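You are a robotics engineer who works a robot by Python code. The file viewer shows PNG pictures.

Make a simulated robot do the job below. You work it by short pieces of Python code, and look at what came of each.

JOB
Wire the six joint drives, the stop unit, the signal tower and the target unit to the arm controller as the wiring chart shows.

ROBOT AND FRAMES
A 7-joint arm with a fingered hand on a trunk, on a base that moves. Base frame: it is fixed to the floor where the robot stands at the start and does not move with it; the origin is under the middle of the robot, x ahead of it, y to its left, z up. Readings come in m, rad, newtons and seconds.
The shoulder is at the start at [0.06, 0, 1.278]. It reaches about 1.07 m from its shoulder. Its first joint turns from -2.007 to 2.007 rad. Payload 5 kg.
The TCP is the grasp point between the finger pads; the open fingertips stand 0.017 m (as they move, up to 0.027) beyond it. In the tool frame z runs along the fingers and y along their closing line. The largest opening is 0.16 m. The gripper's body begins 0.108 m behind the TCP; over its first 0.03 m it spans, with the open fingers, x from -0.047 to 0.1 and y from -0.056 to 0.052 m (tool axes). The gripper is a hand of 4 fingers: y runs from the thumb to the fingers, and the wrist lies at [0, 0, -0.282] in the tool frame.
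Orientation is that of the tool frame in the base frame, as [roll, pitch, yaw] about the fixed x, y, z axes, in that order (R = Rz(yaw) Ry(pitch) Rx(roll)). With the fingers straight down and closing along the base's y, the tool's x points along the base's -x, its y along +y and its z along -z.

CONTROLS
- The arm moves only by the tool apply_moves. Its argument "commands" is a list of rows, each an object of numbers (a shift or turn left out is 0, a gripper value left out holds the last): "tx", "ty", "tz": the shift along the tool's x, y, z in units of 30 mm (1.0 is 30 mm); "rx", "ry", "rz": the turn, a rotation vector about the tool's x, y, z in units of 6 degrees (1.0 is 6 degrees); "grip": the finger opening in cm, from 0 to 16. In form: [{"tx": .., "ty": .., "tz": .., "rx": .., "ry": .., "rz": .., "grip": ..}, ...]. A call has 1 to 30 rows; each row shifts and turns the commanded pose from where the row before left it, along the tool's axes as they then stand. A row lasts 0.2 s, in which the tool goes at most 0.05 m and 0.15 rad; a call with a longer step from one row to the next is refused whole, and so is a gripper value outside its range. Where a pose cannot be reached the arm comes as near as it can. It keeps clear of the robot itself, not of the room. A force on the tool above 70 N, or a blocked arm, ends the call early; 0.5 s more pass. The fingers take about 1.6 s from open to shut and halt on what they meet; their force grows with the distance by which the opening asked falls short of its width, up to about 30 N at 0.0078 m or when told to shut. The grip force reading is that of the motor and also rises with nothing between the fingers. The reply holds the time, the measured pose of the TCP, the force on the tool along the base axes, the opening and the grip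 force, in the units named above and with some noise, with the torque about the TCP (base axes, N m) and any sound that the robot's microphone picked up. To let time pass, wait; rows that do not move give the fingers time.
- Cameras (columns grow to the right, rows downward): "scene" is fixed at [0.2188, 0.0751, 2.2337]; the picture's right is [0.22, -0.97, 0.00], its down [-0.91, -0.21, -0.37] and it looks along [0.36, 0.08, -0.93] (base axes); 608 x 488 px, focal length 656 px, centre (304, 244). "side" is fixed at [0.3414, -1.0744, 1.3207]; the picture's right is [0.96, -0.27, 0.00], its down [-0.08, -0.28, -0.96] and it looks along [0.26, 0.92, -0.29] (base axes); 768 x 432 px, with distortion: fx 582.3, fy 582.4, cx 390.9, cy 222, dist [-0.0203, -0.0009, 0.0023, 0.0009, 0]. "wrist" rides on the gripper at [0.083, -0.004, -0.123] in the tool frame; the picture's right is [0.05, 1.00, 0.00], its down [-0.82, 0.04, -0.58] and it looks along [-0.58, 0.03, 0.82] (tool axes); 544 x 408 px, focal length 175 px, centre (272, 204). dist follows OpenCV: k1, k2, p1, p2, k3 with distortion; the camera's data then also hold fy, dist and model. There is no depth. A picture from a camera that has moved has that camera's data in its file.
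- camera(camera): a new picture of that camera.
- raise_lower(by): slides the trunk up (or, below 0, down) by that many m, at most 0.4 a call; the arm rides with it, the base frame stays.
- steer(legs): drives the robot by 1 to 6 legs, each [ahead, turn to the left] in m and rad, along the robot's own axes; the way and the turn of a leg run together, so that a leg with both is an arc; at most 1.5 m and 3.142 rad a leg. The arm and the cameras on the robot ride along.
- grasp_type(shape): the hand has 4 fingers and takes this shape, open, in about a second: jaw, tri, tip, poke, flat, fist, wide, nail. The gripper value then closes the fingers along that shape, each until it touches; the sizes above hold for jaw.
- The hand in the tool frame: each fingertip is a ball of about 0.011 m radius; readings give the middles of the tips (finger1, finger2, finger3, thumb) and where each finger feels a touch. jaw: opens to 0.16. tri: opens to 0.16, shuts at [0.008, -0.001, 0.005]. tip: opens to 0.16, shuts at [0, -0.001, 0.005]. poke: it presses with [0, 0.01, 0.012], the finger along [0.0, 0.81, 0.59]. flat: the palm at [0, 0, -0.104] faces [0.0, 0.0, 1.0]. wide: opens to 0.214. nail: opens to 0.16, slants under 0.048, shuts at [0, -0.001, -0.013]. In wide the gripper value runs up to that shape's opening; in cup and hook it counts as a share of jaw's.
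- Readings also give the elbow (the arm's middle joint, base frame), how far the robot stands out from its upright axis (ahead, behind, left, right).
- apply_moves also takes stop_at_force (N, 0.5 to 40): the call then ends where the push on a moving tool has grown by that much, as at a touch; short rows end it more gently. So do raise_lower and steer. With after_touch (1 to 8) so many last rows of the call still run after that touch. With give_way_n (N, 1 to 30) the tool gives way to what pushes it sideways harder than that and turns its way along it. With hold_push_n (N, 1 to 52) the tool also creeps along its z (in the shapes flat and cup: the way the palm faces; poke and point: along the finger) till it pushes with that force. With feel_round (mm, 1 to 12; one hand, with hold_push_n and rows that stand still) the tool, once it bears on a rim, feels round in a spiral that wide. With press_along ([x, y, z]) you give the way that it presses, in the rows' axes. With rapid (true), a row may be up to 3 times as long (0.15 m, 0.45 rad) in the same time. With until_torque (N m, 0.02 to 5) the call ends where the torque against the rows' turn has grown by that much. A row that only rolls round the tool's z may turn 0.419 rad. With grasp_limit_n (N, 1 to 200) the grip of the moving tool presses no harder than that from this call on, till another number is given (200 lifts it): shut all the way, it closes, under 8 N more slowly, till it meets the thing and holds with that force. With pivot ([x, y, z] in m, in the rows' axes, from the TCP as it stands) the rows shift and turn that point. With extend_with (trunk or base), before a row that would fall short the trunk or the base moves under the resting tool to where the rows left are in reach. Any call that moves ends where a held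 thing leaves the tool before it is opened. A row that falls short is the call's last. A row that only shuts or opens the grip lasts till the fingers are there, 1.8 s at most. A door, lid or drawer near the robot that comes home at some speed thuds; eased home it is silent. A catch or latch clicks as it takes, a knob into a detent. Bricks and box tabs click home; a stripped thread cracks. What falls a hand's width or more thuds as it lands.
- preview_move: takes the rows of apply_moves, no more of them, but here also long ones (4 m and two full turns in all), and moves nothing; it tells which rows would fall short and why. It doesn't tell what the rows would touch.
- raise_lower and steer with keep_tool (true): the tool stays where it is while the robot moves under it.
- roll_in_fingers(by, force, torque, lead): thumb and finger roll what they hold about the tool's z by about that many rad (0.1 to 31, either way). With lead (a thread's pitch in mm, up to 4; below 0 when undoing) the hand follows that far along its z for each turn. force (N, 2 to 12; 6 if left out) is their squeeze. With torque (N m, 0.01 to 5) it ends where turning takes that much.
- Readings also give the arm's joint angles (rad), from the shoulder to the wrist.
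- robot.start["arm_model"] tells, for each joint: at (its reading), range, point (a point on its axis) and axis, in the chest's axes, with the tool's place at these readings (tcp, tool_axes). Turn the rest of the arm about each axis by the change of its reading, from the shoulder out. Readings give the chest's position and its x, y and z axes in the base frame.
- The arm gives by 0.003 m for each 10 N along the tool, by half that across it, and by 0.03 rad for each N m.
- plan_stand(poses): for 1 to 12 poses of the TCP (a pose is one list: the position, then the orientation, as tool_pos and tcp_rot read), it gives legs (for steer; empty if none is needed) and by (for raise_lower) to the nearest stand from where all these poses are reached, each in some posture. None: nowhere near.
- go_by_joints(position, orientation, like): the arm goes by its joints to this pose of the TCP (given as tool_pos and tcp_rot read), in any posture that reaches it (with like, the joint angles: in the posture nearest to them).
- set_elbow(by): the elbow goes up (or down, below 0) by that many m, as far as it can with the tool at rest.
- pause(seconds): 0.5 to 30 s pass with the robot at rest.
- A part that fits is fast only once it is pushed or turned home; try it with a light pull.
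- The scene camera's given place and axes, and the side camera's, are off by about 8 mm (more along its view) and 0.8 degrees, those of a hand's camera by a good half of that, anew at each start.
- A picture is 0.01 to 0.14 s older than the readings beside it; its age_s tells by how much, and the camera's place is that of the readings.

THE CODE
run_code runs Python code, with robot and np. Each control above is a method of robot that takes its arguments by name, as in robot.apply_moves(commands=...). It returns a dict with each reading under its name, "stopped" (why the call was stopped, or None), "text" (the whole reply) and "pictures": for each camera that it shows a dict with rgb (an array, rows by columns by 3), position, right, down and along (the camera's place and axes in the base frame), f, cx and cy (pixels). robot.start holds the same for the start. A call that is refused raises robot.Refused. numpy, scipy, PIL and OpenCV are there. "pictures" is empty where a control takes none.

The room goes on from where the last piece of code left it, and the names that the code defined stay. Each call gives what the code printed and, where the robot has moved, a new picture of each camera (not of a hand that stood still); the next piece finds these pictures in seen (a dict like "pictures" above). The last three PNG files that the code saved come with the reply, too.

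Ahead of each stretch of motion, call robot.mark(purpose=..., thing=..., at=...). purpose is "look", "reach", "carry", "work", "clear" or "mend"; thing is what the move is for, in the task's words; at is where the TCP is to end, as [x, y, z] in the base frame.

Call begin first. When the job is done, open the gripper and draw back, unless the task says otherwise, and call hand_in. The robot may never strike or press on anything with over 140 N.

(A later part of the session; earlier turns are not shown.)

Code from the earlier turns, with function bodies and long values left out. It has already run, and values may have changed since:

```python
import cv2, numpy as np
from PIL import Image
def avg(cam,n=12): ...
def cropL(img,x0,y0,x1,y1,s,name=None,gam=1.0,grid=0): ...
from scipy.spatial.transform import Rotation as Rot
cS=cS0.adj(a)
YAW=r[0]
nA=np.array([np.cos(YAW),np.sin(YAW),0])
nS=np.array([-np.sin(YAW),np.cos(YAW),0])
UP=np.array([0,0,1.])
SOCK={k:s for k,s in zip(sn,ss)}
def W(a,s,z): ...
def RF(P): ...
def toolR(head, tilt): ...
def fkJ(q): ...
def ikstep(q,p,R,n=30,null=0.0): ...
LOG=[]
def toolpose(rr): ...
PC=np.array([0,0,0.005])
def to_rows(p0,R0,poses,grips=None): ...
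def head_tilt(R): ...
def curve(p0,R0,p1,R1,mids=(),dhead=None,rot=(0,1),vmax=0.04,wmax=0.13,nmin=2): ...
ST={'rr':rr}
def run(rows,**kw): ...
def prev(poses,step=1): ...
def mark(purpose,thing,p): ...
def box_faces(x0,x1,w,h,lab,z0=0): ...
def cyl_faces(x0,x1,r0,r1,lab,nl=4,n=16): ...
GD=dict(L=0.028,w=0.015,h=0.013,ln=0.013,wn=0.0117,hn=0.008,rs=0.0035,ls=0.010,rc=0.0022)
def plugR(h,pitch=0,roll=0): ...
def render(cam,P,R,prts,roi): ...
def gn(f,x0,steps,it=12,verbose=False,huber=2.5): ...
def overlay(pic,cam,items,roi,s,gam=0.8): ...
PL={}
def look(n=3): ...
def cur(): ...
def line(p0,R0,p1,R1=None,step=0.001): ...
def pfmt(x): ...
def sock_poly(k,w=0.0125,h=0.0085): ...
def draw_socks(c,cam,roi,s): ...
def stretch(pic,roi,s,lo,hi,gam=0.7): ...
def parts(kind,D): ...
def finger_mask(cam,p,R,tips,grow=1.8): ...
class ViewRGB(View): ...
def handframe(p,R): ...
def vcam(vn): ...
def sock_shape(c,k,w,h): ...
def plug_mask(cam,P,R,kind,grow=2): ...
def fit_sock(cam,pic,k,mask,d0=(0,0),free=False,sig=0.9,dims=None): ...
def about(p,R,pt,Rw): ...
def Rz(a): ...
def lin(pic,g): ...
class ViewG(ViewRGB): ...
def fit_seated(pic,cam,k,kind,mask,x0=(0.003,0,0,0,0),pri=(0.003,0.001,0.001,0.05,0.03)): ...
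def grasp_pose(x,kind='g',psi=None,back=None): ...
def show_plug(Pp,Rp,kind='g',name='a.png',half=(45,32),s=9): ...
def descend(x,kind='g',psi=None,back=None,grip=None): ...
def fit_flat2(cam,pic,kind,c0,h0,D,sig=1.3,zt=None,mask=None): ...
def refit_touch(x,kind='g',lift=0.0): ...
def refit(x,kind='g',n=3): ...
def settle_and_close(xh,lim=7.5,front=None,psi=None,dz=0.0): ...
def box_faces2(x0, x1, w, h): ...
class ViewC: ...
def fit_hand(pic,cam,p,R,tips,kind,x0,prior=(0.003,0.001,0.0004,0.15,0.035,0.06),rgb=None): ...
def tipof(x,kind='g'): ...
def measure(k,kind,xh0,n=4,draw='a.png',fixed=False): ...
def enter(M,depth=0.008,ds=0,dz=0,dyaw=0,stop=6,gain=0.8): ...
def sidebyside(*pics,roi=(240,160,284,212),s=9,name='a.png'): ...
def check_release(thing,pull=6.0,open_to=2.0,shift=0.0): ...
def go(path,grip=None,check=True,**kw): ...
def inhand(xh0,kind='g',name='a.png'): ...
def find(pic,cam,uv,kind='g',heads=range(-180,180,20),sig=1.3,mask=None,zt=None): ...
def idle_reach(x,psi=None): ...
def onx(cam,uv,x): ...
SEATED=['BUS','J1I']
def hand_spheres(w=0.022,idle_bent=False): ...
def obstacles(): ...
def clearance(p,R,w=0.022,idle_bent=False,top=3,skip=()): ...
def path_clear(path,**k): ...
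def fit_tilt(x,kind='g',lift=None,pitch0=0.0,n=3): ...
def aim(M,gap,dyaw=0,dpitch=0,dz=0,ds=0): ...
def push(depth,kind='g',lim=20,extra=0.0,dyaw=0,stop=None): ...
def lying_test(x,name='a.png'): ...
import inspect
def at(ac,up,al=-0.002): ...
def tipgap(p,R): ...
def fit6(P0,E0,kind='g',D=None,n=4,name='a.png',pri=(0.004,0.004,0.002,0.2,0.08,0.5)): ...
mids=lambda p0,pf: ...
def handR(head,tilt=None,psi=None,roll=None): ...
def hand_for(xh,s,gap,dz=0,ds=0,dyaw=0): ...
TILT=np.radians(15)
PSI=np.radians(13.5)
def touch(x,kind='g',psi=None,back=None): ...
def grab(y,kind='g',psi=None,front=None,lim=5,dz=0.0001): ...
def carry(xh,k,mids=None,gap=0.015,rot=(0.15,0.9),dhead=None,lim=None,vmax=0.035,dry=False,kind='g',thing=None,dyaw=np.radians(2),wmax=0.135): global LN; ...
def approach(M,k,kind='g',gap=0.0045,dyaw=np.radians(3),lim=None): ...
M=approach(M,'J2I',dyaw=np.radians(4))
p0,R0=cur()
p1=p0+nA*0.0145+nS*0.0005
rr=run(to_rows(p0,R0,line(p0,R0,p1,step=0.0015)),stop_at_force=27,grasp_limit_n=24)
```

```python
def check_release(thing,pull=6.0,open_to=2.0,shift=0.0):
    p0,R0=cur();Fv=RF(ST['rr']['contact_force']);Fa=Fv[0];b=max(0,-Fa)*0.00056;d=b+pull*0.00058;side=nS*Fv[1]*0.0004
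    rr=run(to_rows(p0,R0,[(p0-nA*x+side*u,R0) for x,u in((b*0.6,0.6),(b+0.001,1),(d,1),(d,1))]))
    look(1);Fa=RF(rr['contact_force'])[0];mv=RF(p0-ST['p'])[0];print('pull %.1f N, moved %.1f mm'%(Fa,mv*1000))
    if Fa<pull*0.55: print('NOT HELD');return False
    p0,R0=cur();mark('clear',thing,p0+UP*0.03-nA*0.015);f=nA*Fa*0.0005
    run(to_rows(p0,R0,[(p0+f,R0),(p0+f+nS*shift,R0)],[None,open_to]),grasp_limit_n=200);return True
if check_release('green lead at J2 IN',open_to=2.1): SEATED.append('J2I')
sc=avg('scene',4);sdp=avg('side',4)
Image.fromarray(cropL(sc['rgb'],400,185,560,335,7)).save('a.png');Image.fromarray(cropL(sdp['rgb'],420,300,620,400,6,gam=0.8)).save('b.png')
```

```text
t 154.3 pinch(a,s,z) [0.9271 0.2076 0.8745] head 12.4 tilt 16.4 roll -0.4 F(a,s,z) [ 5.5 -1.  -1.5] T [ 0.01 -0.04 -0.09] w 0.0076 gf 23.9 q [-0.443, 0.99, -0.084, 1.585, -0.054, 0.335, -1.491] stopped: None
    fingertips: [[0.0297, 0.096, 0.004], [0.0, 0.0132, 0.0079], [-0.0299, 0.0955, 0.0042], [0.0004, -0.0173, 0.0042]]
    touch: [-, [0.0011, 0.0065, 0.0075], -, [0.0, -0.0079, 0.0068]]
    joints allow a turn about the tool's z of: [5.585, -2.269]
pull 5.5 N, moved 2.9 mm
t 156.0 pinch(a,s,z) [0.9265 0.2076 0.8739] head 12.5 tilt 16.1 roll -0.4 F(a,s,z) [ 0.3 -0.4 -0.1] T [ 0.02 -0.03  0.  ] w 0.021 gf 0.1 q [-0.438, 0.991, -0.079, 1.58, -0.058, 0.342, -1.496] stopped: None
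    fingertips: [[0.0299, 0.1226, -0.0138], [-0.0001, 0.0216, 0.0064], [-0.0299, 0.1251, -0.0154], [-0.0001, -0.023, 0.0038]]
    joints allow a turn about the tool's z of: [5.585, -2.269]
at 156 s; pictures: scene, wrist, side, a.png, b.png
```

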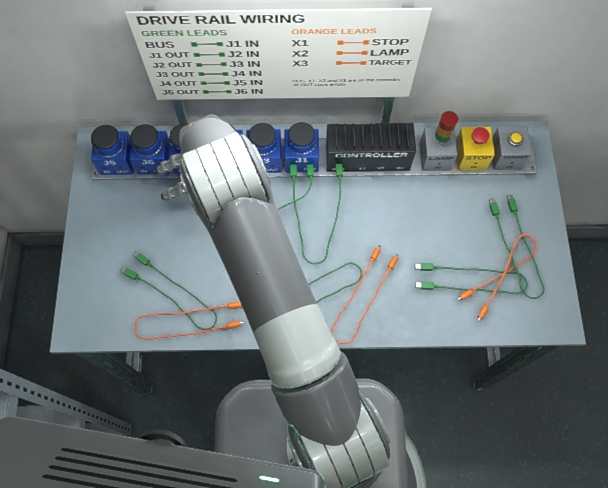

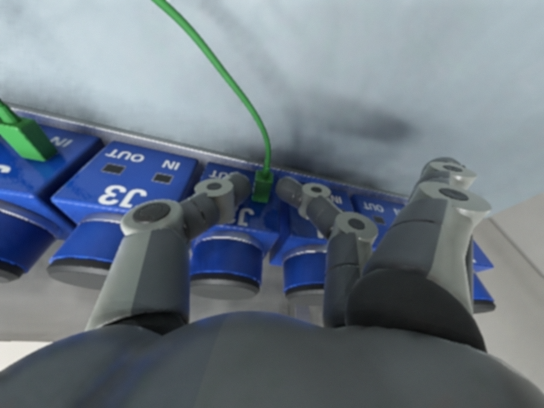

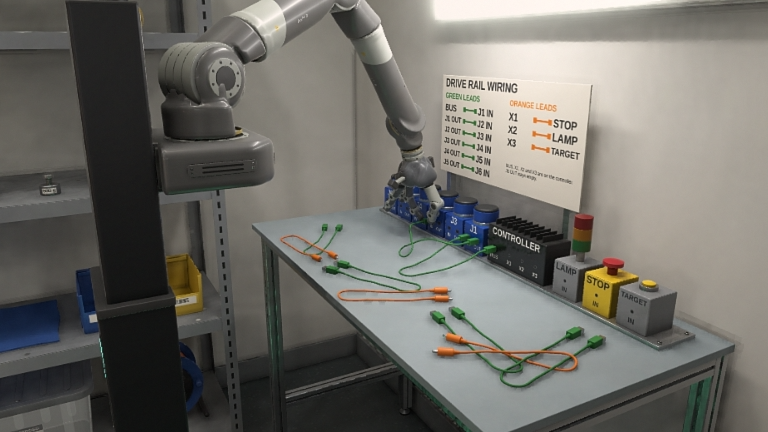

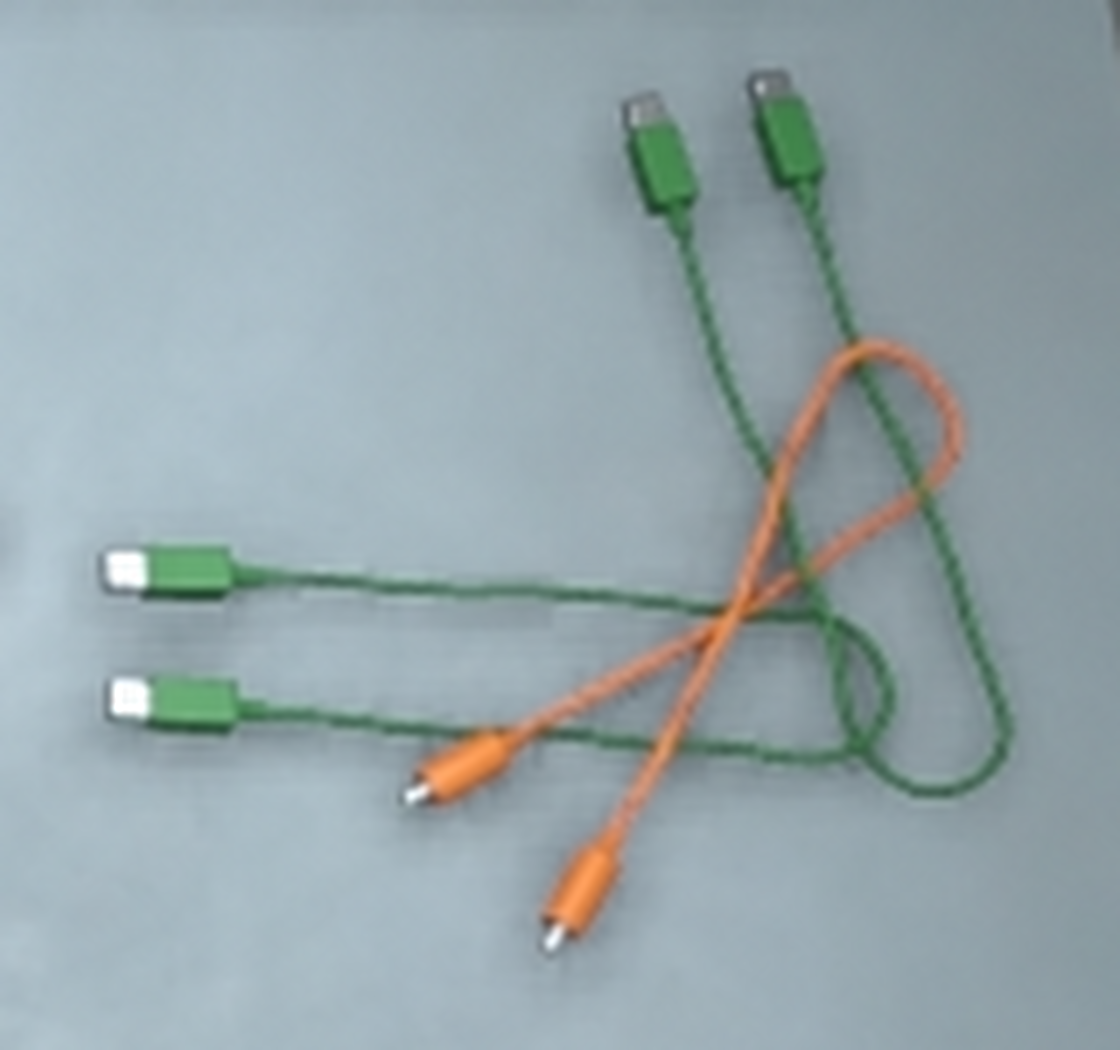

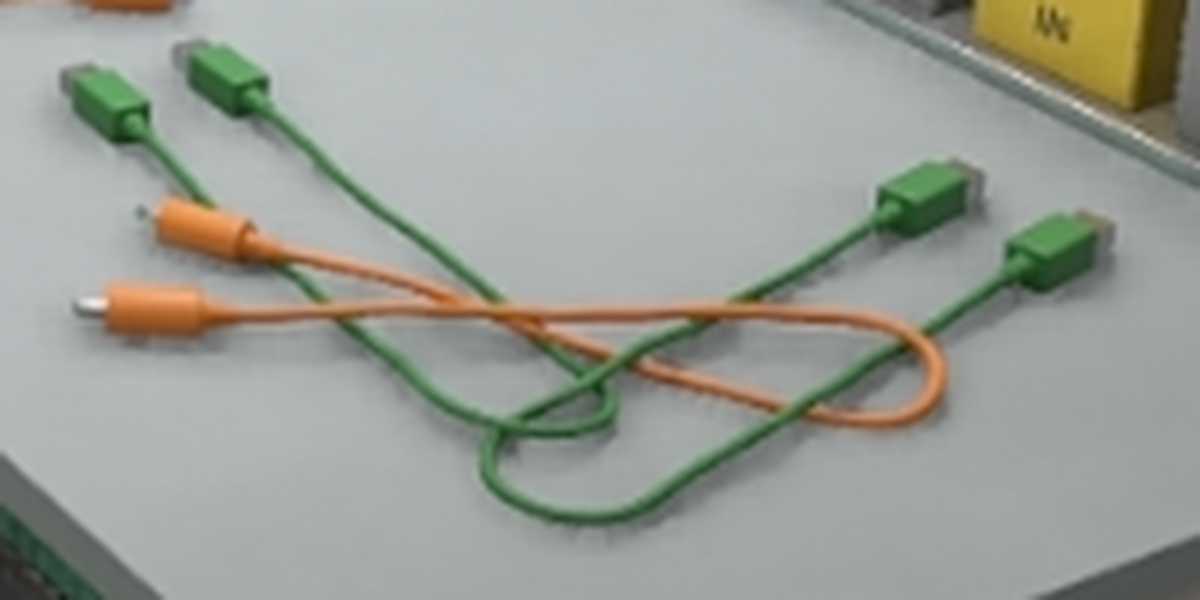

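```python
AM=robot.start['arm_model']
print({k:np.r_[RF(np.r_[v[:2],0])[:2].round(3),np.degrees(v[2]-YAW).round(0)] for k,v in PL.items()})
```

```text
{'gA1': array([ 0.855, -0.477, 11.   ]), 'gA2': array([ 0.846, -0.433, 11.   ]), 'gB1': array([   0.85 ,   -0.298, -101.   ]), 'gB2': array([   0.807,   -0.291, -100.   ]), 'gC1': array([ 0.706, -0.263, 88.   ]), 'gC2': array([ 0.662, -0.261, 85.   ]), 'gD1': array([  0.8  ,  -0.015, -98.   ]), 'gD2': array([  0.756,  -0.009, -98.   ]), 'gE1': array([  0.62 ,   0.094, 119.   ]), 'gE2': array([  0.581,   0.073, 119.   ]), 'gF1': array([ 0.734,  0.377, 53.   ]), 'gF2': array([ 0.699,  0.401, 62.   ]), 'oA1': array([  0.64 ,  -0.345, 119.   ]), 'oA2': array([  0.599,  -0.378, 146.   ]), 'oB1': array([  0.74,  -0.15, -29.  ]), 'oB2': array([  0.718,  -0.187, -31.   ]), 'oC1': array([  0.624,   0.166, -84.   ]), 'oC2': array([  0.581,   0.167, -77.   ])}
at 156 s; pictures: none, as the robot has not moved
```

```python
RNG=np.array(AM['range'])
def chest():
    r=ST['rr'];return np.array(r['chest position']),np.array(r['chest axes']).T
def to_chest(p,R,dz=0): c,A=chest();return A.T@(p-c-UP*dz),A.T@R
def track(path,q=None,null=0.3,dz=0):
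    q=np.array(ST['rr']['joint angles']) if q is None else q;out=[]
    for p,R in path: q,e=ikstep(q,*to_chest(p,R,dz),8,null);out.append(q)
    return np.array(out)
def swivel(q,p,R,dz=0,n=40):
    pc,Rc=to_chest(p,R,dz);res=[]
    for sg in(1,-1):
        qq=q.copy();last=None
        for i in range(n):
            J=fkJ(qq)[2];v=np.linalg.svd(J)[2][-1]
            v=v*(np.sign(v[2])*sg if last is None else np.sign(v@last));last=v
            qq,e=ikstep(qq+v*0.08,pc,Rc,4);res.append(qq.copy())
    return np.array(sorted(res,key=lambda q:q[2]))
p0,R0=cur()
for k in('gC2','gE2','gE1'):
    pg,Rg=grasp_pose(PL[k]);h=(PL[k][2]+PSI-head_tilt(R0)[0])
    path=curve(p0,R0,pg,Rg,mids=[p0+UP*0.1,pg+UP*0.1],dhead=h);q=track(path)[-1];print(k,q.round(2))
    S=swivel(q,pg,Rg);ok=np.all((S[:,:6]>RNG[:6,0])&(S[:,:6]<RNG[:6,1]),axis=1)
    for s_,o_ in list(zip(S,ok))[::6]: print('   ',s_.round(2),o_,'elbow',RF(chest()[0]+chest()[1]@fkJ(s_)[3][3]).round(2))
```

```text
gC2 [ 0.71  0.93  0.01  1.92  0.2   0.59 -4.48]
    [-0.32  1.88 -1.38  1.92  1.11  2.2  -5.71] True elbow [0.66 0.05 1.15]
    [-0.25  1.64 -1.22  1.92  1.12  1.84 -5.57] True elbow [0.68 0.03 1.24]
    [-0.14  1.41 -1.04  1.92  1.08  1.51 -5.44] True elbow [ 0.69 -0.01  1.32]
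    [ 0.01  1.21 -0.82  1.92  1.    1.21 -5.29] True elbow [ 0.67 -0.06  1.39]
    [ 0.2   1.06 -0.59  1.92  0.86  0.95 -5.12] True elbow [ 0.64 -0.12  1.44]
    [ 0.4   0.98 -0.35  1.92  0.66  0.76 -4.9 ] True elbow [ 0.61 -0.17  1.47]
    [ 0.6   0.94 -0.12  1.92  0.4   0.64 -4.66] True elbow [ 0.57 -0.22  1.48]
    [ 0.79  0.94  0.1   1.92  0.05  0.57 -4.34] True elbow [ 0.54 -0.26  1.48]
    [ 0.95  0.96  0.28  1.92 -0.27  0.57 -4.08] True elbow [ 0.51 -0.3   1.47]
    [ 1.09  1.01  0.45  1.92 -0.61  0.61 -3.83] True elbow [ 0.47 -0.33  1.46]
    [ 1.25  1.09  0.64  1.92 -0.94  0.71 -3.62] True elbow [ 0.44 -0.36  1.43]
    [ 1.4   1.22  0.83  1.92 -1.27  0.88 -3.49] True elbow [ 0.39 -0.39  1.39]
    [ 1.54  1.39  1.01  1.92 -1.57  1.12 -3.44] True elbow [ 0.35 -0.41  1.33]
    [ 1.64  1.59  1.18  1.92 -1.84  1.39 -3.48] True elbow [ 0.31 -0.42  1.26]
gE2 [ 0.1   0.86  0.2   2.35  0.45  0.14 -4.35]
    [-1.17  1.43 -1.    2.35  1.34  1.57 -5.53] True elbow [0.48 0.31 1.31]
    [-1.    1.21 -0.84  2.35  1.36  1.23 -5.45] True elbow [0.52 0.27 1.39]
    [-0.77  1.02 -0.63  2.35  1.36  0.91 -5.38] True elbow [0.56 0.2  1.45]
    [-0.52  0.91 -0.39  2.35  1.32  0.63 -5.29] True elbow [0.59 0.12 1.49]
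    [-0.25  0.85 -0.13  2.35  1.22  0.39 -5.15] True elbow [0.61 0.05 1.51]
    [-0.05  0.85  0.06  2.35  0.99  0.23 -4.89] True elbow [ 0.61 -0.01  1.51]
    [ 0.05  0.85  0.16  2.35  0.67  0.16 -4.57] True elbow [ 0.62 -0.04  1.5 ]
    [ 0.12  0.86  0.23  2.35  0.28  0.13 -4.18] True elbow [ 0.62 -0.06  1.5 ]
    [ 0.17  0.87  0.27  2.35 -0.06  0.12 -3.85] True elbow [ 0.62 -0.07  1.5 ]
    [ 0.21  0.88  0.32  2.35 -0.41  0.13 -3.52] True elbow [ 0.62 -0.08  1.5 ]
    [ 0.27  0.9   0.37  2.35 -0.76  0.16 -3.21] True elbow [ 0.62 -0.1   1.49]
    [ 0.37  0.93  0.46  2.35 -1.11  0.23 -2.92] True elbow [ 0.62 -0.13  1.48]
    [ 0.53  1.02  0.62  2.35 -1.43  0.4  -2.75] True elbow [ 0.61 -0.18  1.46]
    [ 0.73  1.17  0.81  2.35 -1.68  0.67 -2.74] True elbow [ 0.59 -0.25  1.41]
gE1 [-0.05  0.86  0.11  2.24  0.56  0.27 -4.44]
    [-1.3   1.69 -1.17  2.24  1.26  1.95 -5.51] True elbow [0.43 0.33 1.22]
    [-1.18  1.45 -1.04  2.24  1.29  1.59 -5.42] True elbow [0.48 0.32 1.31]
    [-1.01  1.22 -0.87  2.24  1.29  1.25 -5.33] True elbow [0.52 0.27 1.39]
    [-0.81  1.04 -0.66  2.24  1.26  0.94 -5.23] True elbow [0.56 0.21 1.45]
    [-0.56  0.92 -0.41  2.24  1.18  0.67 -5.11] True elbow [0.59 0.13 1.48]
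    [-0.32  0.87 -0.17  2.24  1.02  0.46 -4.92] True elbow [0.6  0.07 1.5 ]
    [-0.14  0.86  0.02  2.24  0.76  0.32 -4.65] True elbow [0.61 0.02 1.5 ]
    [ 0.    0.87  0.16  2.24  0.39  0.25 -4.29] True elbow [ 0.62 -0.02  1.5 ]
    [ 0.09  0.88  0.25  2.24  0.06  0.22 -3.97] True elbow [ 0.62 -0.05  1.5 ]
    [ 0.17  0.9   0.33  2.24 -0.29  0.23 -3.65] True elbow [ 0.62 -0.07  1.49]
    [ 0.25  0.92  0.41  2.24 -0.63  0.26 -3.35] True elbow [ 0.62 -0.09  1.48]
    [ 0.36  0.97  0.53  2.24 -0.98  0.34 -3.08] True elbow [ 0.62 -0.13  1.47]
    [ 0.52  1.06  0.68  2.24 -1.32  0.5  -2.89] True elbow [ 0.62 -0.18  1.44]
    [ 0.69  1.22  0.86  2.24 -1.59  0.75 -2.84] True elbow [ 0.6  -0.24  1.39]
at 156 s; pictures: none, as the robot has not moved
```

```python
FRONT=0.0213;BACK=FRONT-0.0135
xs=find(sc,cS,(494,208),'g',heads=[11])
p0,R0=cur();pg,Rg=grasp_pose(xs);p1=pg+UP*0.04
path=curve(p0,R0,p1,Rg,mids=[p0+UP*0.08-nA*0.03,W(0.84,0.05,1.0),W(0.83,-0.33,0.98),p1+UP*0.04],vmax=0.046,rot=(0.25,0.9))
print(len(path),[clearance(p,R,top=1)[0] for p,R in path[:5]],path_clear(path[3:]),clearance(pg,Rg))
mark('reach','green lead for J2 OUT - J3 IN, first plug',pg)
rr=go(path)
x,Pp=refit(xs);y,xh=fit_tilt(x);show_plug(*ST['plug'])
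```

```text
found [ 0.8462 -0.4331] head 11.6 err 0.57
17 [(10.3, 'finger', 'plug J2I'), (26.0, 'thumbnail', 'J2'), (43.7, 'thumbnail', 'J3'), (58.6, 'thumbnail', 'J3'), (68.4, 'thumb', 'J1cap')] (58.6, 'thumbnail', 'J3') [(77.4, 'thumbk2', 'TARGET'), (78.1, 'box', 'STOP'), (80.7, 'thumbk1', 'plate')]
t 159.9 pinch(a,s,z) [ 0.8392 -0.4351  0.8733] head 25.1 tilt 14.9 roll -0.2 F(a,s,z) [ 0.1 -0.3  0.3] T [ 0.02  0.01 -0.03] w 0.021 gf 0.1 q [1.056, 1.152, 0.487, 1.36, -0.52, 0.726, -2.789] stopped: None
    fingertips: [[0.0295, 0.1243, -0.0153], [-0.0001, 0.0216, 0.0064], [-0.0302, 0.1216, -0.0123], [-0.0001, -0.023, 0.0038]]
    joints allow a turn about the tool's z of: [6.283, -0.349]
plug [ 0.8473 -0.4331] head 9.5 err 1.30 front rel pinch [ 22.2  -5.1 -47.5]
plug [ 0.8448 -0.4337  0.8203] head 8.4 pitch 7.1 roll -1.5 | rel. hand yaw -16.5 along 20.1 across 0.9 up -43.9 err 0.97
at 160 s; pictures: scene, wrist, side, a.png
```

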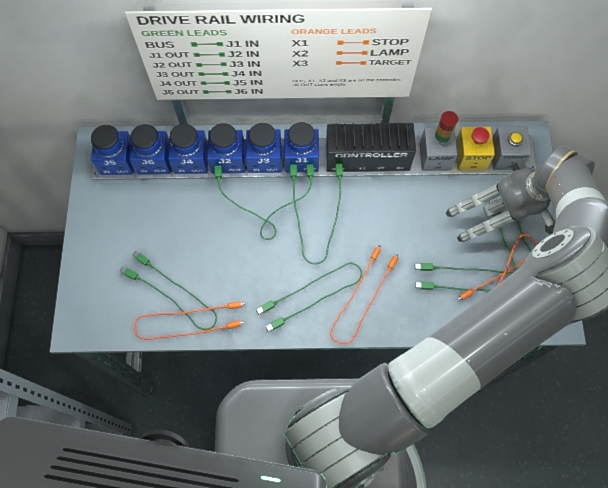

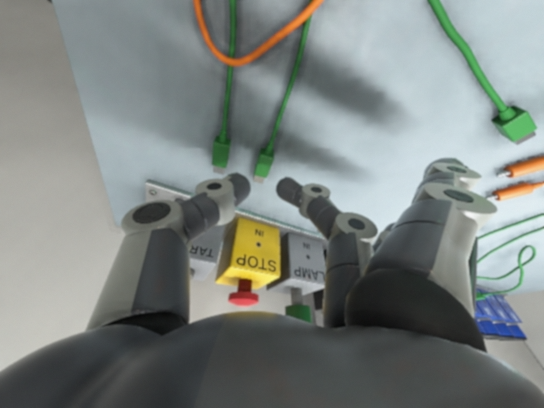

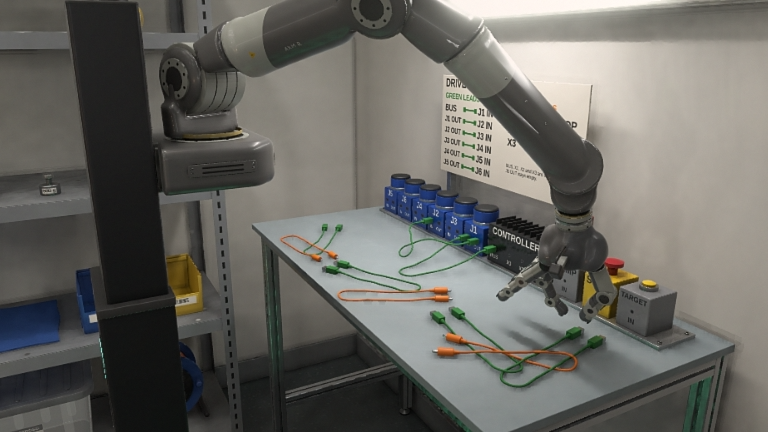

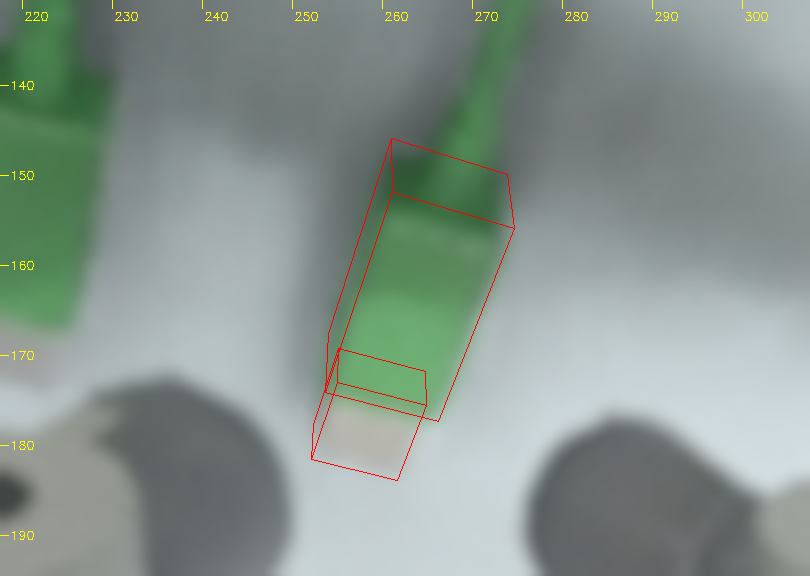

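```python
x[2]=YAW+np.radians(10.5)
x,Pp=descend(x);y,xh=fit_tilt(x)
xh0=grab(y)
if xh0 is not None: xh=inhand(xh0)
```

```text
t 161.0 pinch(a,s,z) [ 0.8395 -0.4342  0.8389] head 24.0 tilt 15.2 roll -0.8 F(a,s,z) [ 0.4  0.2 -0.4] T [ 0.03 -0.01  0.  ] w 0.021 gf 0.1 q [1.042, 1.21, 0.468, 1.344, -0.518, 0.658, -2.752] stopped: None
    fingertips: [[0.0295, 0.1243, -0.0153], [-0.0001, 0.0216, 0.0064], [-0.0302, 0.1216, -0.0123], [-0.0001, -0.023, 0.0038]]
    joints allow a turn about the tool's z of: [6.283, -0.349]
plug [ 0.8468 -0.4334] head 9.4 err 1.64 front rel pinch [ 20.5  -5.4 -13. ]
plug [ 0.8446 -0.4338  0.8203] head 9.4 pitch 4.6 roll -0.3 | rel. hand yaw -14.5 along 19.0 across -0.2 up -10.8 err 0.93
t 162.9 pinch(a,s,z) [ 0.8384 -0.4339  0.8346] head 23.2 tilt 14.8 roll -0.6 F(a,s,z) [-0.1 -0.2  2.2] T [-0.06  0.    0.  ] w 0.0221 gf 0.1 q [1.037, 1.211, 0.459, 1.344, -0.517, 0.651, -2.735] stopped: stopped in row 7: the force on the tool changed by as much as was asked; the commanded pose now lies on the row's line, as far along as the tool got
    fingertips: [[0.0295, 0.1243, -0.0153], [-0.0001, 0.0216, 0.0064], [-0.0302, 0.1216, -0.0123], [-0.0001, -0.023, 0.0038]]
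    touch: [-, -, -, [0.008, -0.0259, 0.0194]]
    joints allow a turn about the tool's z of: [6.283, -0.349]
    stopped in row 7: the force on the tool changed by as much as was asked; the commanded pose now lies on the row's line, as far along as the tool got
plug [ 0.8451 -0.4337  0.8198] head 9.5 pitch 4.1 roll -0.7 | rel. hand yaw -13.7 along 21.7 across -0.1 up -7.1 err 0.91
t 164.6 pinch(a,s,z) [ 0.8386 -0.4334  0.8346] head 23.2 tilt 14.8 roll -0.6 F(a,s,z) [ 0.4 -0.4  1. ] T [-0.04  0.01  0.  ] w 0.0125 gf 5.1 q [1.037, 1.211, 0.459, 1.346, -0.517, 0.651, -2.735] stopped: None
    mean force: [0.48, -0.28, 0.41]
    fingertips: [[0.0298, 0.1088, -0.0021], [0.0, 0.0159, 0.006], [-0.0303, 0.1069, -0.0016], [0.0003, -0.0195, 0.0033]]
    touch: [-, [0.0016, 0.0065, 0.0068], -, [-0.0004, -0.0099, 0.0078]]
    joints allow a turn about the tool's z of: [6.283, -0.524]
in hand fwd 20.9 left -5.0 up -7.0 mm, yaw -11.7 pitch 4.4 roll -2.9 tip [32.6 -7.4 -6.1] err 1.13
at 165 s; pictures: scene, wrist, side, a.png
```

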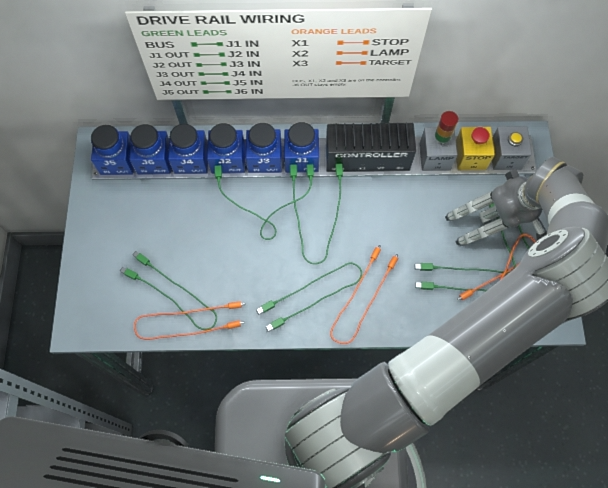

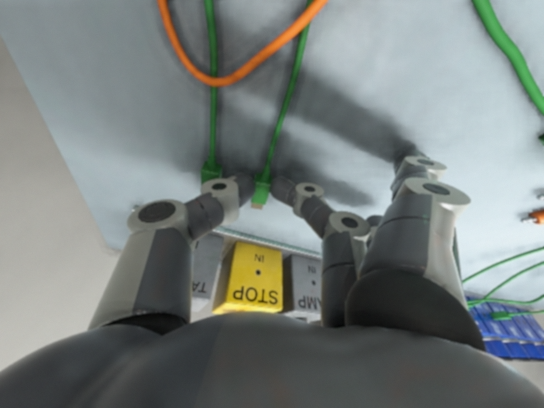

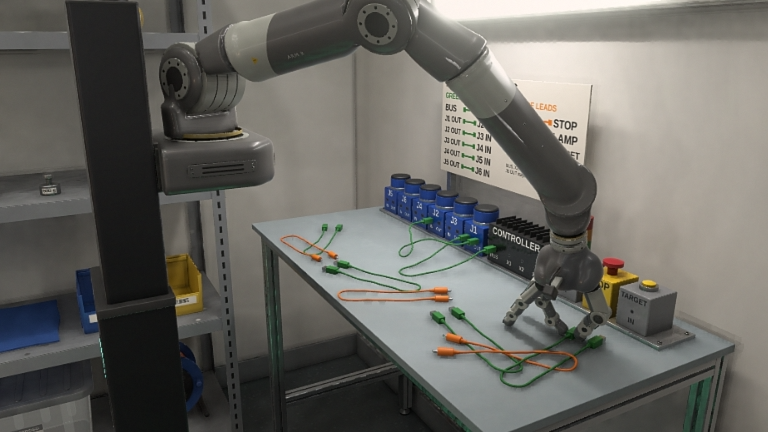

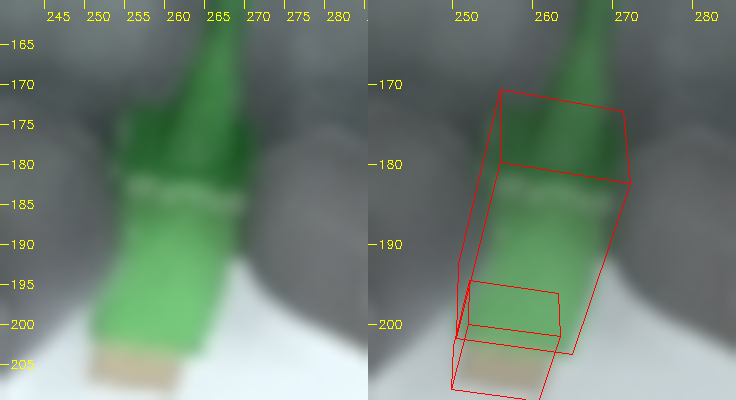

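```python
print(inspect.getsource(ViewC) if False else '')
import types
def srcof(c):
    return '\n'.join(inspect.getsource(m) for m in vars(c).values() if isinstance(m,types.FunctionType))
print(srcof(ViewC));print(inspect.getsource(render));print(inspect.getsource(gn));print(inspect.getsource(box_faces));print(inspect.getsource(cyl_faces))
pic,cam=look(6);ims=[]
for pit in(0,-4):
    x0=np.r_[plugR(-0.2)@np.array([0.023,0,-0.0087]),-0.2,np.radians(pit),0]
    x,sd,e,(Pp,Rp),v=fit_hand(pic,cam,ST['p'],ST['R'],ST['rr']['fingertips'],'g',x0,prior=(0.003,0.001,0.0002,0.15,0.005,0.03));print(pfmt(x),e)
    ims.append(overlay(pic,cam,[(Pp,Rp,parts('g',GD)[2:])],(240,160,286,215),9,gam=0.6))
Image.fromarray(np.hstack(ims)).save('a.png')
```

```text
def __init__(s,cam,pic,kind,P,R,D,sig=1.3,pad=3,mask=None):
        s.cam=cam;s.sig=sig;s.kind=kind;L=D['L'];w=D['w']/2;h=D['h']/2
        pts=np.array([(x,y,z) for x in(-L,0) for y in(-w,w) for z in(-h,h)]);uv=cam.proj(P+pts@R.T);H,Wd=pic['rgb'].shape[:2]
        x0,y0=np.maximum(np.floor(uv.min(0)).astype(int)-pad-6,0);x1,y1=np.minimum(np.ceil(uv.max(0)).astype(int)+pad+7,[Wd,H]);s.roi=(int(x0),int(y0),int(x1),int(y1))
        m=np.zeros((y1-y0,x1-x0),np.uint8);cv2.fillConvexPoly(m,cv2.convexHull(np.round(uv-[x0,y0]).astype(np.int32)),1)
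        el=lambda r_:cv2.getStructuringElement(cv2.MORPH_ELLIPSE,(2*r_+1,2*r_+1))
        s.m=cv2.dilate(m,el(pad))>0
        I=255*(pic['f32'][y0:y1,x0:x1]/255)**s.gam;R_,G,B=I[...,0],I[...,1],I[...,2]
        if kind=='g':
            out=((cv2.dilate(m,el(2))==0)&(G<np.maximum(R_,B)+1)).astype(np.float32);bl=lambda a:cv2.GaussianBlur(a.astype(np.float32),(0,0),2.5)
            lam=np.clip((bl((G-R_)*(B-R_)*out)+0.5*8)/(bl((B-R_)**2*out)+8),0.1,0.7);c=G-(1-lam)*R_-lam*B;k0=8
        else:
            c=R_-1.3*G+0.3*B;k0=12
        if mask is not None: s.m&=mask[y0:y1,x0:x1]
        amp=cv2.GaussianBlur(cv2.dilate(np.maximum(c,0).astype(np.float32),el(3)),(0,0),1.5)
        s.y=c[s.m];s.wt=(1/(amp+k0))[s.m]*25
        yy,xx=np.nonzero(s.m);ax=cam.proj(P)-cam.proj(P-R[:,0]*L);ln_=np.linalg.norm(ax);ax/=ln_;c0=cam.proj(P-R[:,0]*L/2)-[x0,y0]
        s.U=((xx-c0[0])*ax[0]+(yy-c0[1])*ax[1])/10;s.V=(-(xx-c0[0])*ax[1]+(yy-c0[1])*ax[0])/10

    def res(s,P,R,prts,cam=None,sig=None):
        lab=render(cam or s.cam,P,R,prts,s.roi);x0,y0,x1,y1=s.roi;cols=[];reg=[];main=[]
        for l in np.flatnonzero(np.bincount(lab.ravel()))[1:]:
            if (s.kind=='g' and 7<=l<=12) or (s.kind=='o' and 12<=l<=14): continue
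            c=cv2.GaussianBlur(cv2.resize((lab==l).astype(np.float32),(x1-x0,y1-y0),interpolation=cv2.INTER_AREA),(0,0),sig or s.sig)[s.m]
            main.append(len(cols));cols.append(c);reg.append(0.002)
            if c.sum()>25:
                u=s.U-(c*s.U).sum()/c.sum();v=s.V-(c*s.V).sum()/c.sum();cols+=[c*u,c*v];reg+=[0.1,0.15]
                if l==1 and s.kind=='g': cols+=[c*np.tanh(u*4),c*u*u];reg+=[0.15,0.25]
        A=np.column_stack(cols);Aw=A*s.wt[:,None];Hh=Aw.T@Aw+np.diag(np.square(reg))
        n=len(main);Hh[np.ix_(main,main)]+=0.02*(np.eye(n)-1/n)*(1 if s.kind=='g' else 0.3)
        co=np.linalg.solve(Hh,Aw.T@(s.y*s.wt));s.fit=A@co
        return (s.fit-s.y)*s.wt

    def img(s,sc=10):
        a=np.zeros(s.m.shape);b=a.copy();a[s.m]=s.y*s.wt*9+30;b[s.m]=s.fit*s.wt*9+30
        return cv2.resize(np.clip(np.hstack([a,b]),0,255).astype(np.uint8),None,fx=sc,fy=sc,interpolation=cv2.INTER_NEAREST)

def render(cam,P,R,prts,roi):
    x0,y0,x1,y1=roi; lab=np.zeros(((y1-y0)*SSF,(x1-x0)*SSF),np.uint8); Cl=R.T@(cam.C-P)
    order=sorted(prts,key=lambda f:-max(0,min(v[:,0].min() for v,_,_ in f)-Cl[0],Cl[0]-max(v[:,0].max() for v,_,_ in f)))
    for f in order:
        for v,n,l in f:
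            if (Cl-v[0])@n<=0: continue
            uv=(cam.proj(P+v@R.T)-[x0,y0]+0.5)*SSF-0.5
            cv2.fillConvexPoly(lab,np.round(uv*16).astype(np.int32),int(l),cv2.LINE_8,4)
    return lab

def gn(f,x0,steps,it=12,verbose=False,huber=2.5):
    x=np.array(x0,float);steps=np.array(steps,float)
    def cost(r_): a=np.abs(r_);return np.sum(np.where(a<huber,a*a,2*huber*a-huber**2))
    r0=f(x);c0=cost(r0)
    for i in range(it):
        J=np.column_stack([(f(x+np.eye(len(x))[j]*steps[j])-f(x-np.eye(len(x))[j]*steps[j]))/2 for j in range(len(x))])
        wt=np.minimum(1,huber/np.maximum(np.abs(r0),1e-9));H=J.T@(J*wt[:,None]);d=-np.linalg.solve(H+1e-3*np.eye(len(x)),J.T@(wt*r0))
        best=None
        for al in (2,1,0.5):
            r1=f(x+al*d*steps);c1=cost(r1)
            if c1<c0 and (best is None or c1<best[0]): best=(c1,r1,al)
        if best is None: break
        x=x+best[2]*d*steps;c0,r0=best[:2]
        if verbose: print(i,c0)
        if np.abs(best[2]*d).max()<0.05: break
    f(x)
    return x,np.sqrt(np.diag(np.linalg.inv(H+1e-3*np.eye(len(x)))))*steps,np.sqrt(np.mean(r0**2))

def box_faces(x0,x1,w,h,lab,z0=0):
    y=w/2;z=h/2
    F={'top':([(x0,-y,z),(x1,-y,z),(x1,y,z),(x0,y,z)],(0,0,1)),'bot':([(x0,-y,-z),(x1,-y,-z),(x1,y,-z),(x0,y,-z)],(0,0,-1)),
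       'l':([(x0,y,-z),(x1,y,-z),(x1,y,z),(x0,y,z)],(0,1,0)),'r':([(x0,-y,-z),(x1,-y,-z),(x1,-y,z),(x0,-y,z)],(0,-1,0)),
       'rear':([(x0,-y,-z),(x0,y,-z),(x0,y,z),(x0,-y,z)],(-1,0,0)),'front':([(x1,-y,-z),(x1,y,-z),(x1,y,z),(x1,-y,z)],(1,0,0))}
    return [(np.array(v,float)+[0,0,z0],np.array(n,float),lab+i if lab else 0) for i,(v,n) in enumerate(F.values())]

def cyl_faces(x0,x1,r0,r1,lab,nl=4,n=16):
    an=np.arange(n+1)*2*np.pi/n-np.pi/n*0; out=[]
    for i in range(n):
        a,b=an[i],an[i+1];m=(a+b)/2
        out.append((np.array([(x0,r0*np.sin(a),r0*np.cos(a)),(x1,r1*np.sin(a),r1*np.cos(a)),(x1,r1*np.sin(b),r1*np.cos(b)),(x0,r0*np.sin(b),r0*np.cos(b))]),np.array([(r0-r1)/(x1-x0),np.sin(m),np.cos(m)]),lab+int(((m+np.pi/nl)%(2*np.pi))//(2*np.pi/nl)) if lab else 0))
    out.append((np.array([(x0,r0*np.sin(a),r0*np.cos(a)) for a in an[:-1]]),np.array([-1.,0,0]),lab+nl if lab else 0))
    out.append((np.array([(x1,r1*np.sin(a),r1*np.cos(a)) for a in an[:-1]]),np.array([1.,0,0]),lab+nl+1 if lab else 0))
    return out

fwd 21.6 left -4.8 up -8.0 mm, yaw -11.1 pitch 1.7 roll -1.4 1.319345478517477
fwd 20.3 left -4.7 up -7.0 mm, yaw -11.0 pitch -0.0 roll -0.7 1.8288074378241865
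at 165 s; pictures: a.png
```

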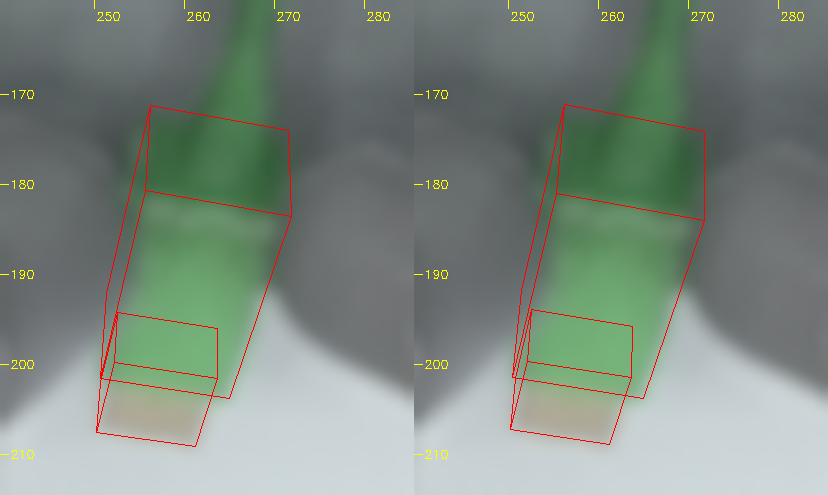

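```python
xh=np.r_[0.0218,-0.0048,-0.0082,np.radians(-11.2),np.radians(1.0),np.radians(-1)]
from scipy.interpolate import CubicSpline
def spline(p0,R0,way,vmax=0.042,wmax=0.135,tilts=None,R1=None):
    """way: (a,s,z,hand heading deg) of the pinch; headings are unwrapped from the present one"""
    h0,t0=head_tilt(R0);h0=np.degrees(h0-YAW);h0+=360*np.round((way[0][3]-h0)/360)
    K=np.array([np.r_[RF_(p0+R0@PC),h0]]+[list(w_) for w_ in way],float)
    tl=np.r_[t0,np.radians(tilts) if tilts is not None else [TILT]*len(way)]
    if R1 is not None: tl[-1]=head_tilt(R1)[1]
    u=np.r_[0,np.cumsum(np.sqrt(np.maximum(np.linalg.norm(np.diff(K[:,:3],axis=0),axis=1),np.abs(np.diff(K[:,3]))*0.004)))];u/=u[-1]
    from scipy.interpolate import PchipInterpolator as PI
    cs=CubicSpline(u,K[:,:3],bc_type='natural');ch=PI(u,K[:,3]);ct=PI(u,tl)
    E0=Rot.from_matrix(toolR(*head_tilt(R0)).T@R0).as_rotvec();E1=E0 if R1 is None else Rot.from_matrix(toolR(*head_tilt(R1)).T@R1).as_rotvec()
    def at(v):
        R=toolR(YAW+np.radians(float(ch(v))),float(ct(v)))@Rot.from_rotvec(E0*(1-v)+E1*v).as_matrix();return W(*cs(v))-R@PC,R
    U=np.linspace(0,1,301);ps=[at(v) for v in U];c=[0]
    for (a,Ra),(b,Rb) in zip(ps[:-1],ps[1:]): c.append(c[-1]+max(np.linalg.norm(b-a)/vmax,np.arccos(np.clip((np.trace(Ra.T@Rb)-1)/2,-1,1))/wmax,1e-6))
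    c=np.array(c);n=int(np.ceil(c[-1]+1.5))
    while True:
        wgt=np.array([min(1,(i+1)/2.5,(n-i)/2.5) for i in range(n)])
        if c[-1]/wgt.sum()*wgt.max()<=1.02: break
        n+=1
    return [at(np.interp(x,c,U)) for x in np.cumsum(wgt)/wgt.sum()*c[-1]]
RF_=lambda P:np.array([np.asarray(P)@nA,np.asarray(P)@nS,P[2]])
print(RF_(W(.8,.1,.9)))
def listp(path): print(np.array([np.r_[RF_(p+R@PC),np.degrees((head_tilt(R)[0]-YAW+np.pi)%(2*np.pi)-np.pi)] for p,R in path]).round(3))
p0,R0=cur()
path=spline(p0,R0,[(0.85,-0.41,0.868,25),(0.845,-0.29,0.895,32),(0.80,-0.13,0.95,35),(0.765,0.04,0.965,25)],vmax=0.04)
listp(path);print(path_clear(path,w=0.012,idle_bent=True));prev(path)
```

```text
[0.8 0.1 0.9]
[[ 0.842 -0.428  0.848 23.646]
 [ 0.85  -0.408  0.869 25.137]
 [ 0.853 -0.371  0.88  27.702]
 [ 0.851 -0.333  0.887 30.148]
 [ 0.846 -0.295  0.894 31.85 ]
 [ 0.838 -0.259  0.904 32.848]
 [ 0.829 -0.224  0.917 33.745]
 [ 0.818 -0.189  0.93  34.46 ]
 [ 0.807 -0.154  0.943 34.904]
 [ 0.797 -0.118  0.953 34.928]
 [ 0.788 -0.081  0.959 33.908]
 [ 0.78  -0.043  0.963 31.868]
 [ 0.773 -0.006  0.964 29.06 ]
 [ 0.768  0.025  0.965 26.415]
 [ 0.765  0.04   0.965 24.999]]
(61.5, 'thumbk2', 'STOP')
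every row is in reach
fingertips at the last pose, as now bent (base frame): [[0.645, 0.284, 0.966], [0.726, 0.231, 0.967], [0.691, 0.319, 0.981], [0.748, 0.203, 0.969]]
at 165 s; pictures: scene, wrist, side
```

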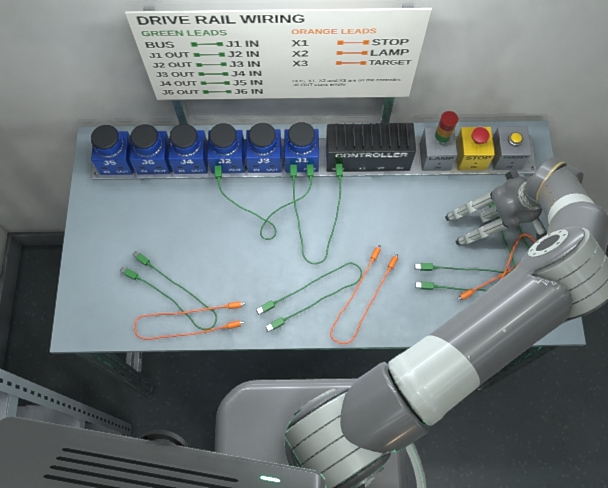

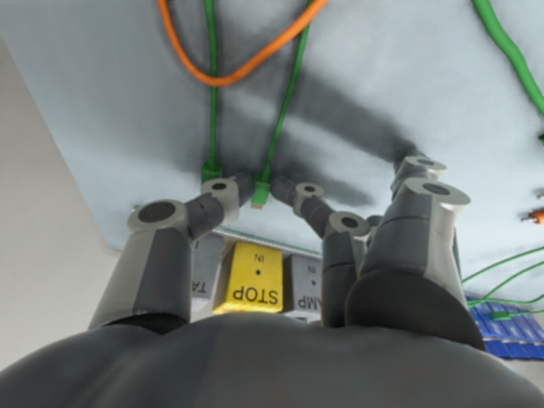

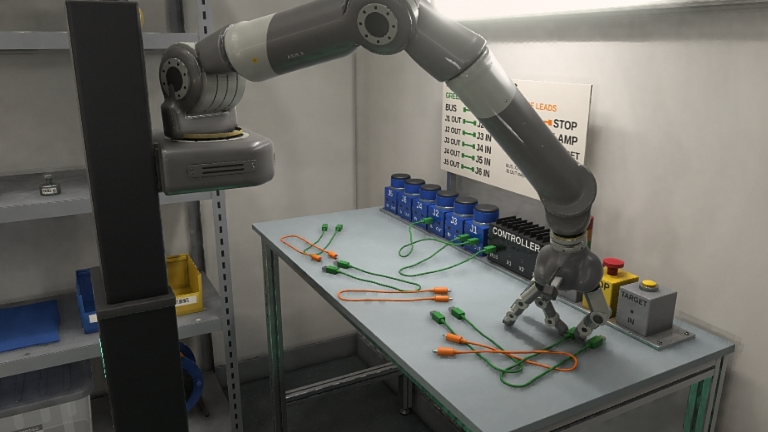

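```python
LN=0.012;pf,Rf=hand_for(xh,SOCK['J3I'],0.014)
mark('carry','green lead to J3 IN',pf)
rr=go(path)
xh=inhand(xh)
sdp=avg('side',3);Image.fromarray(cropL(sdp['rgb'],380,200,640,400,5,gam=0.8)).save('b.png')
```

```text
t 168.1 pinch(a,s,z) [0.7655 0.0402 0.9671] head 25.3 tilt 15.1 roll -0.5 F(a,s,z) [0.7 0.9 0.3] T [-0.03  0.01  0.01] w 0.0118 gf 2.2 q [0.124, 0.524, 0.241, 2.267, -0.321, 0.138, -1.691] stopped: None
    fingertips: [[0.0304, 0.1015, 0.0012], [0.0, 0.0159, 0.006], [-0.0301, 0.101, 0.0018], [0.0003, -0.0195, 0.0033]]
    touch: [-, [0.0001, 0.0069, 0.0058], -, [0.0001, -0.0075, 0.0068]]
    joints allow a turn about the tool's z of: [6.283, -2.094]
in hand fwd 21.8 left -1.3 up -6.9 mm, yaw -2.2 pitch 3.9 roll 2.4 tip [33.7 -1.7 -6.1] err 2.76
at 170 s; pictures: scene, wrist, side, a.png, b.png
```

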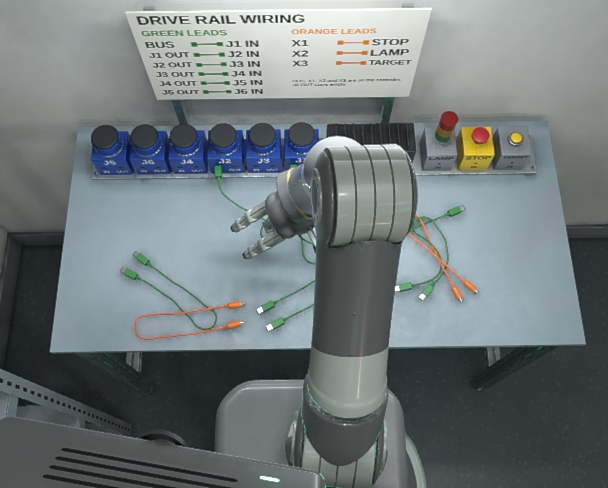

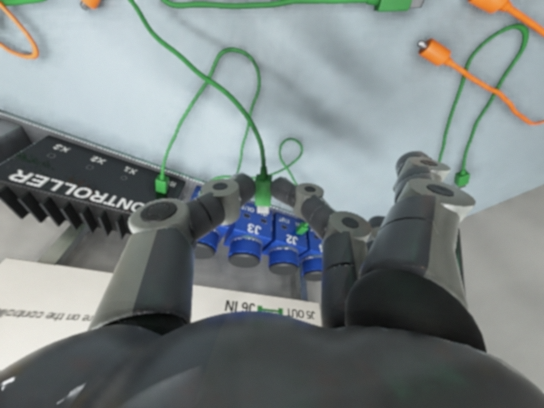

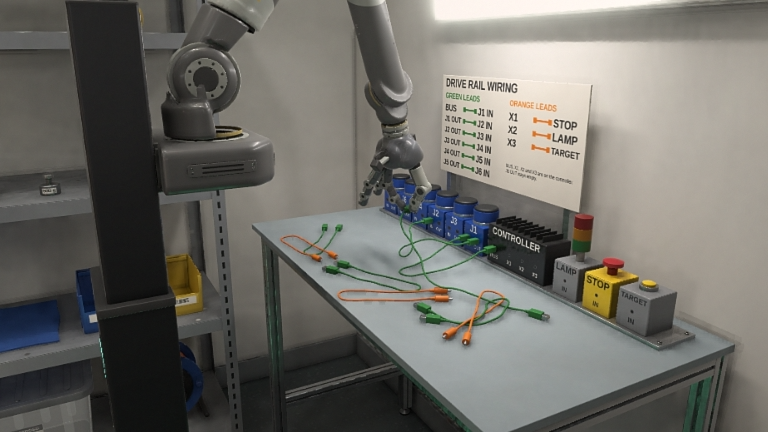

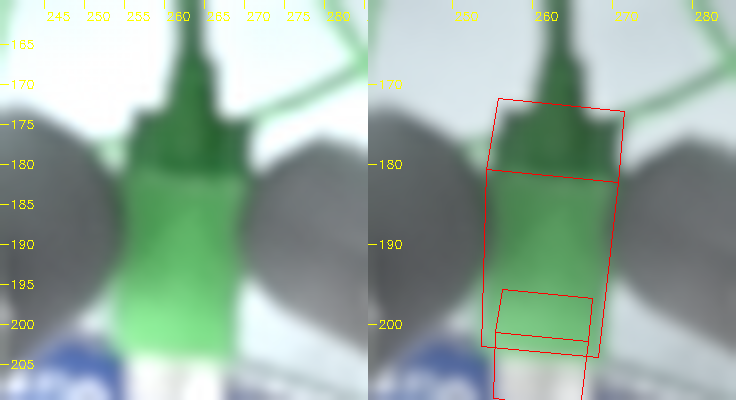

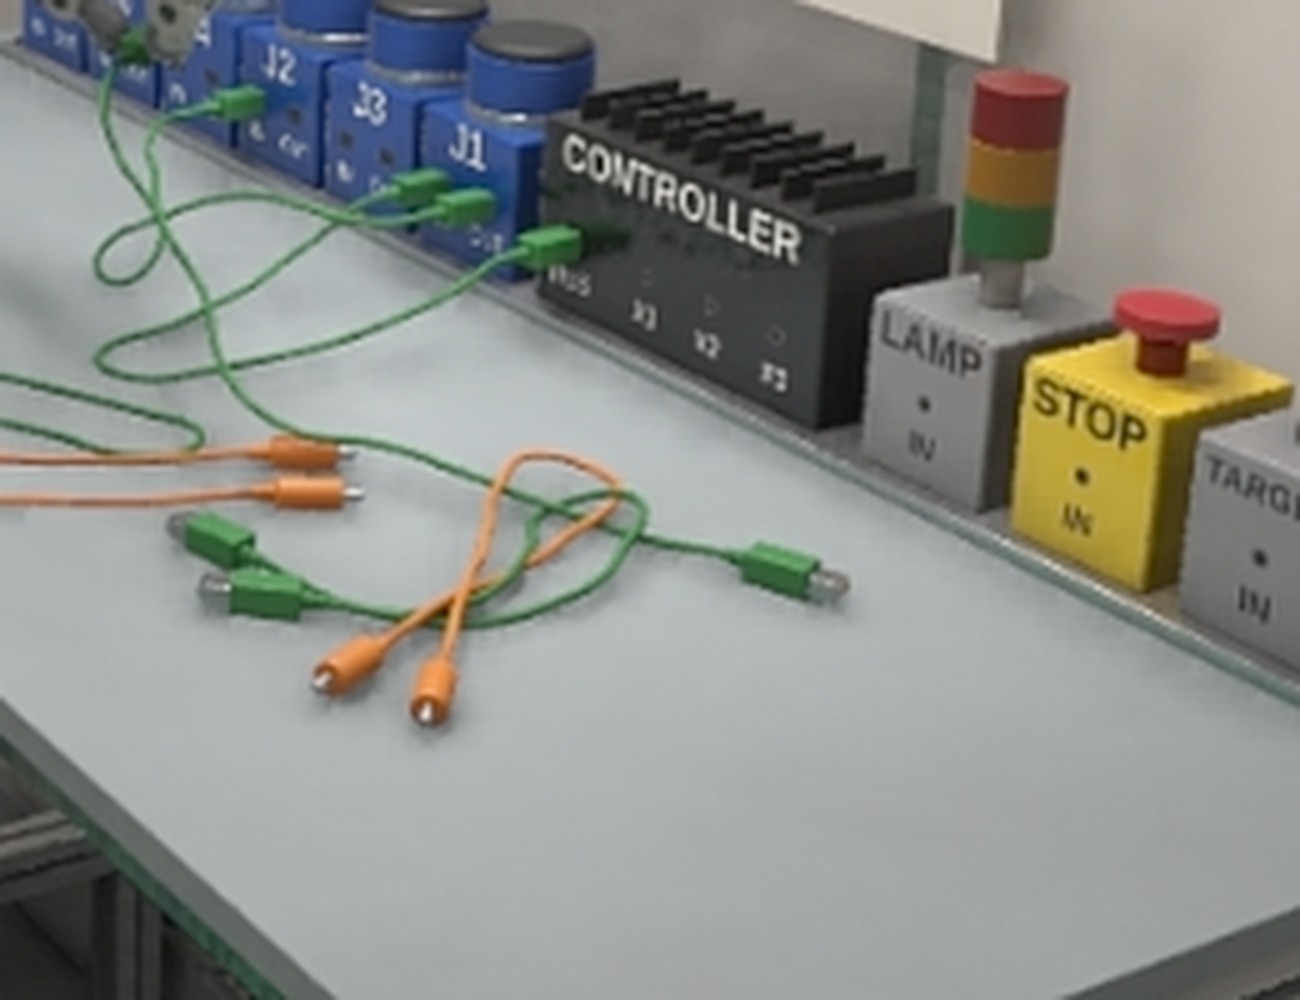

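```python
sdp=avg('side',5);sc=avg('scene',5)
Image.fromarray(cropL(sdp['rgb'],410,275,560,355,9,gam=0.8)).save('b.png');Image.fromarray(cropL(sc['rgb'],385,190,495,315,9,gam=0.8)).save('a.png')
pic,cam=look(3);Image.fromarray(stretch(pic,(240,160,286,215),9,10,230)).save('c.png')
```

```text
at 172 s; pictures: b.png, a.png, c.png
```

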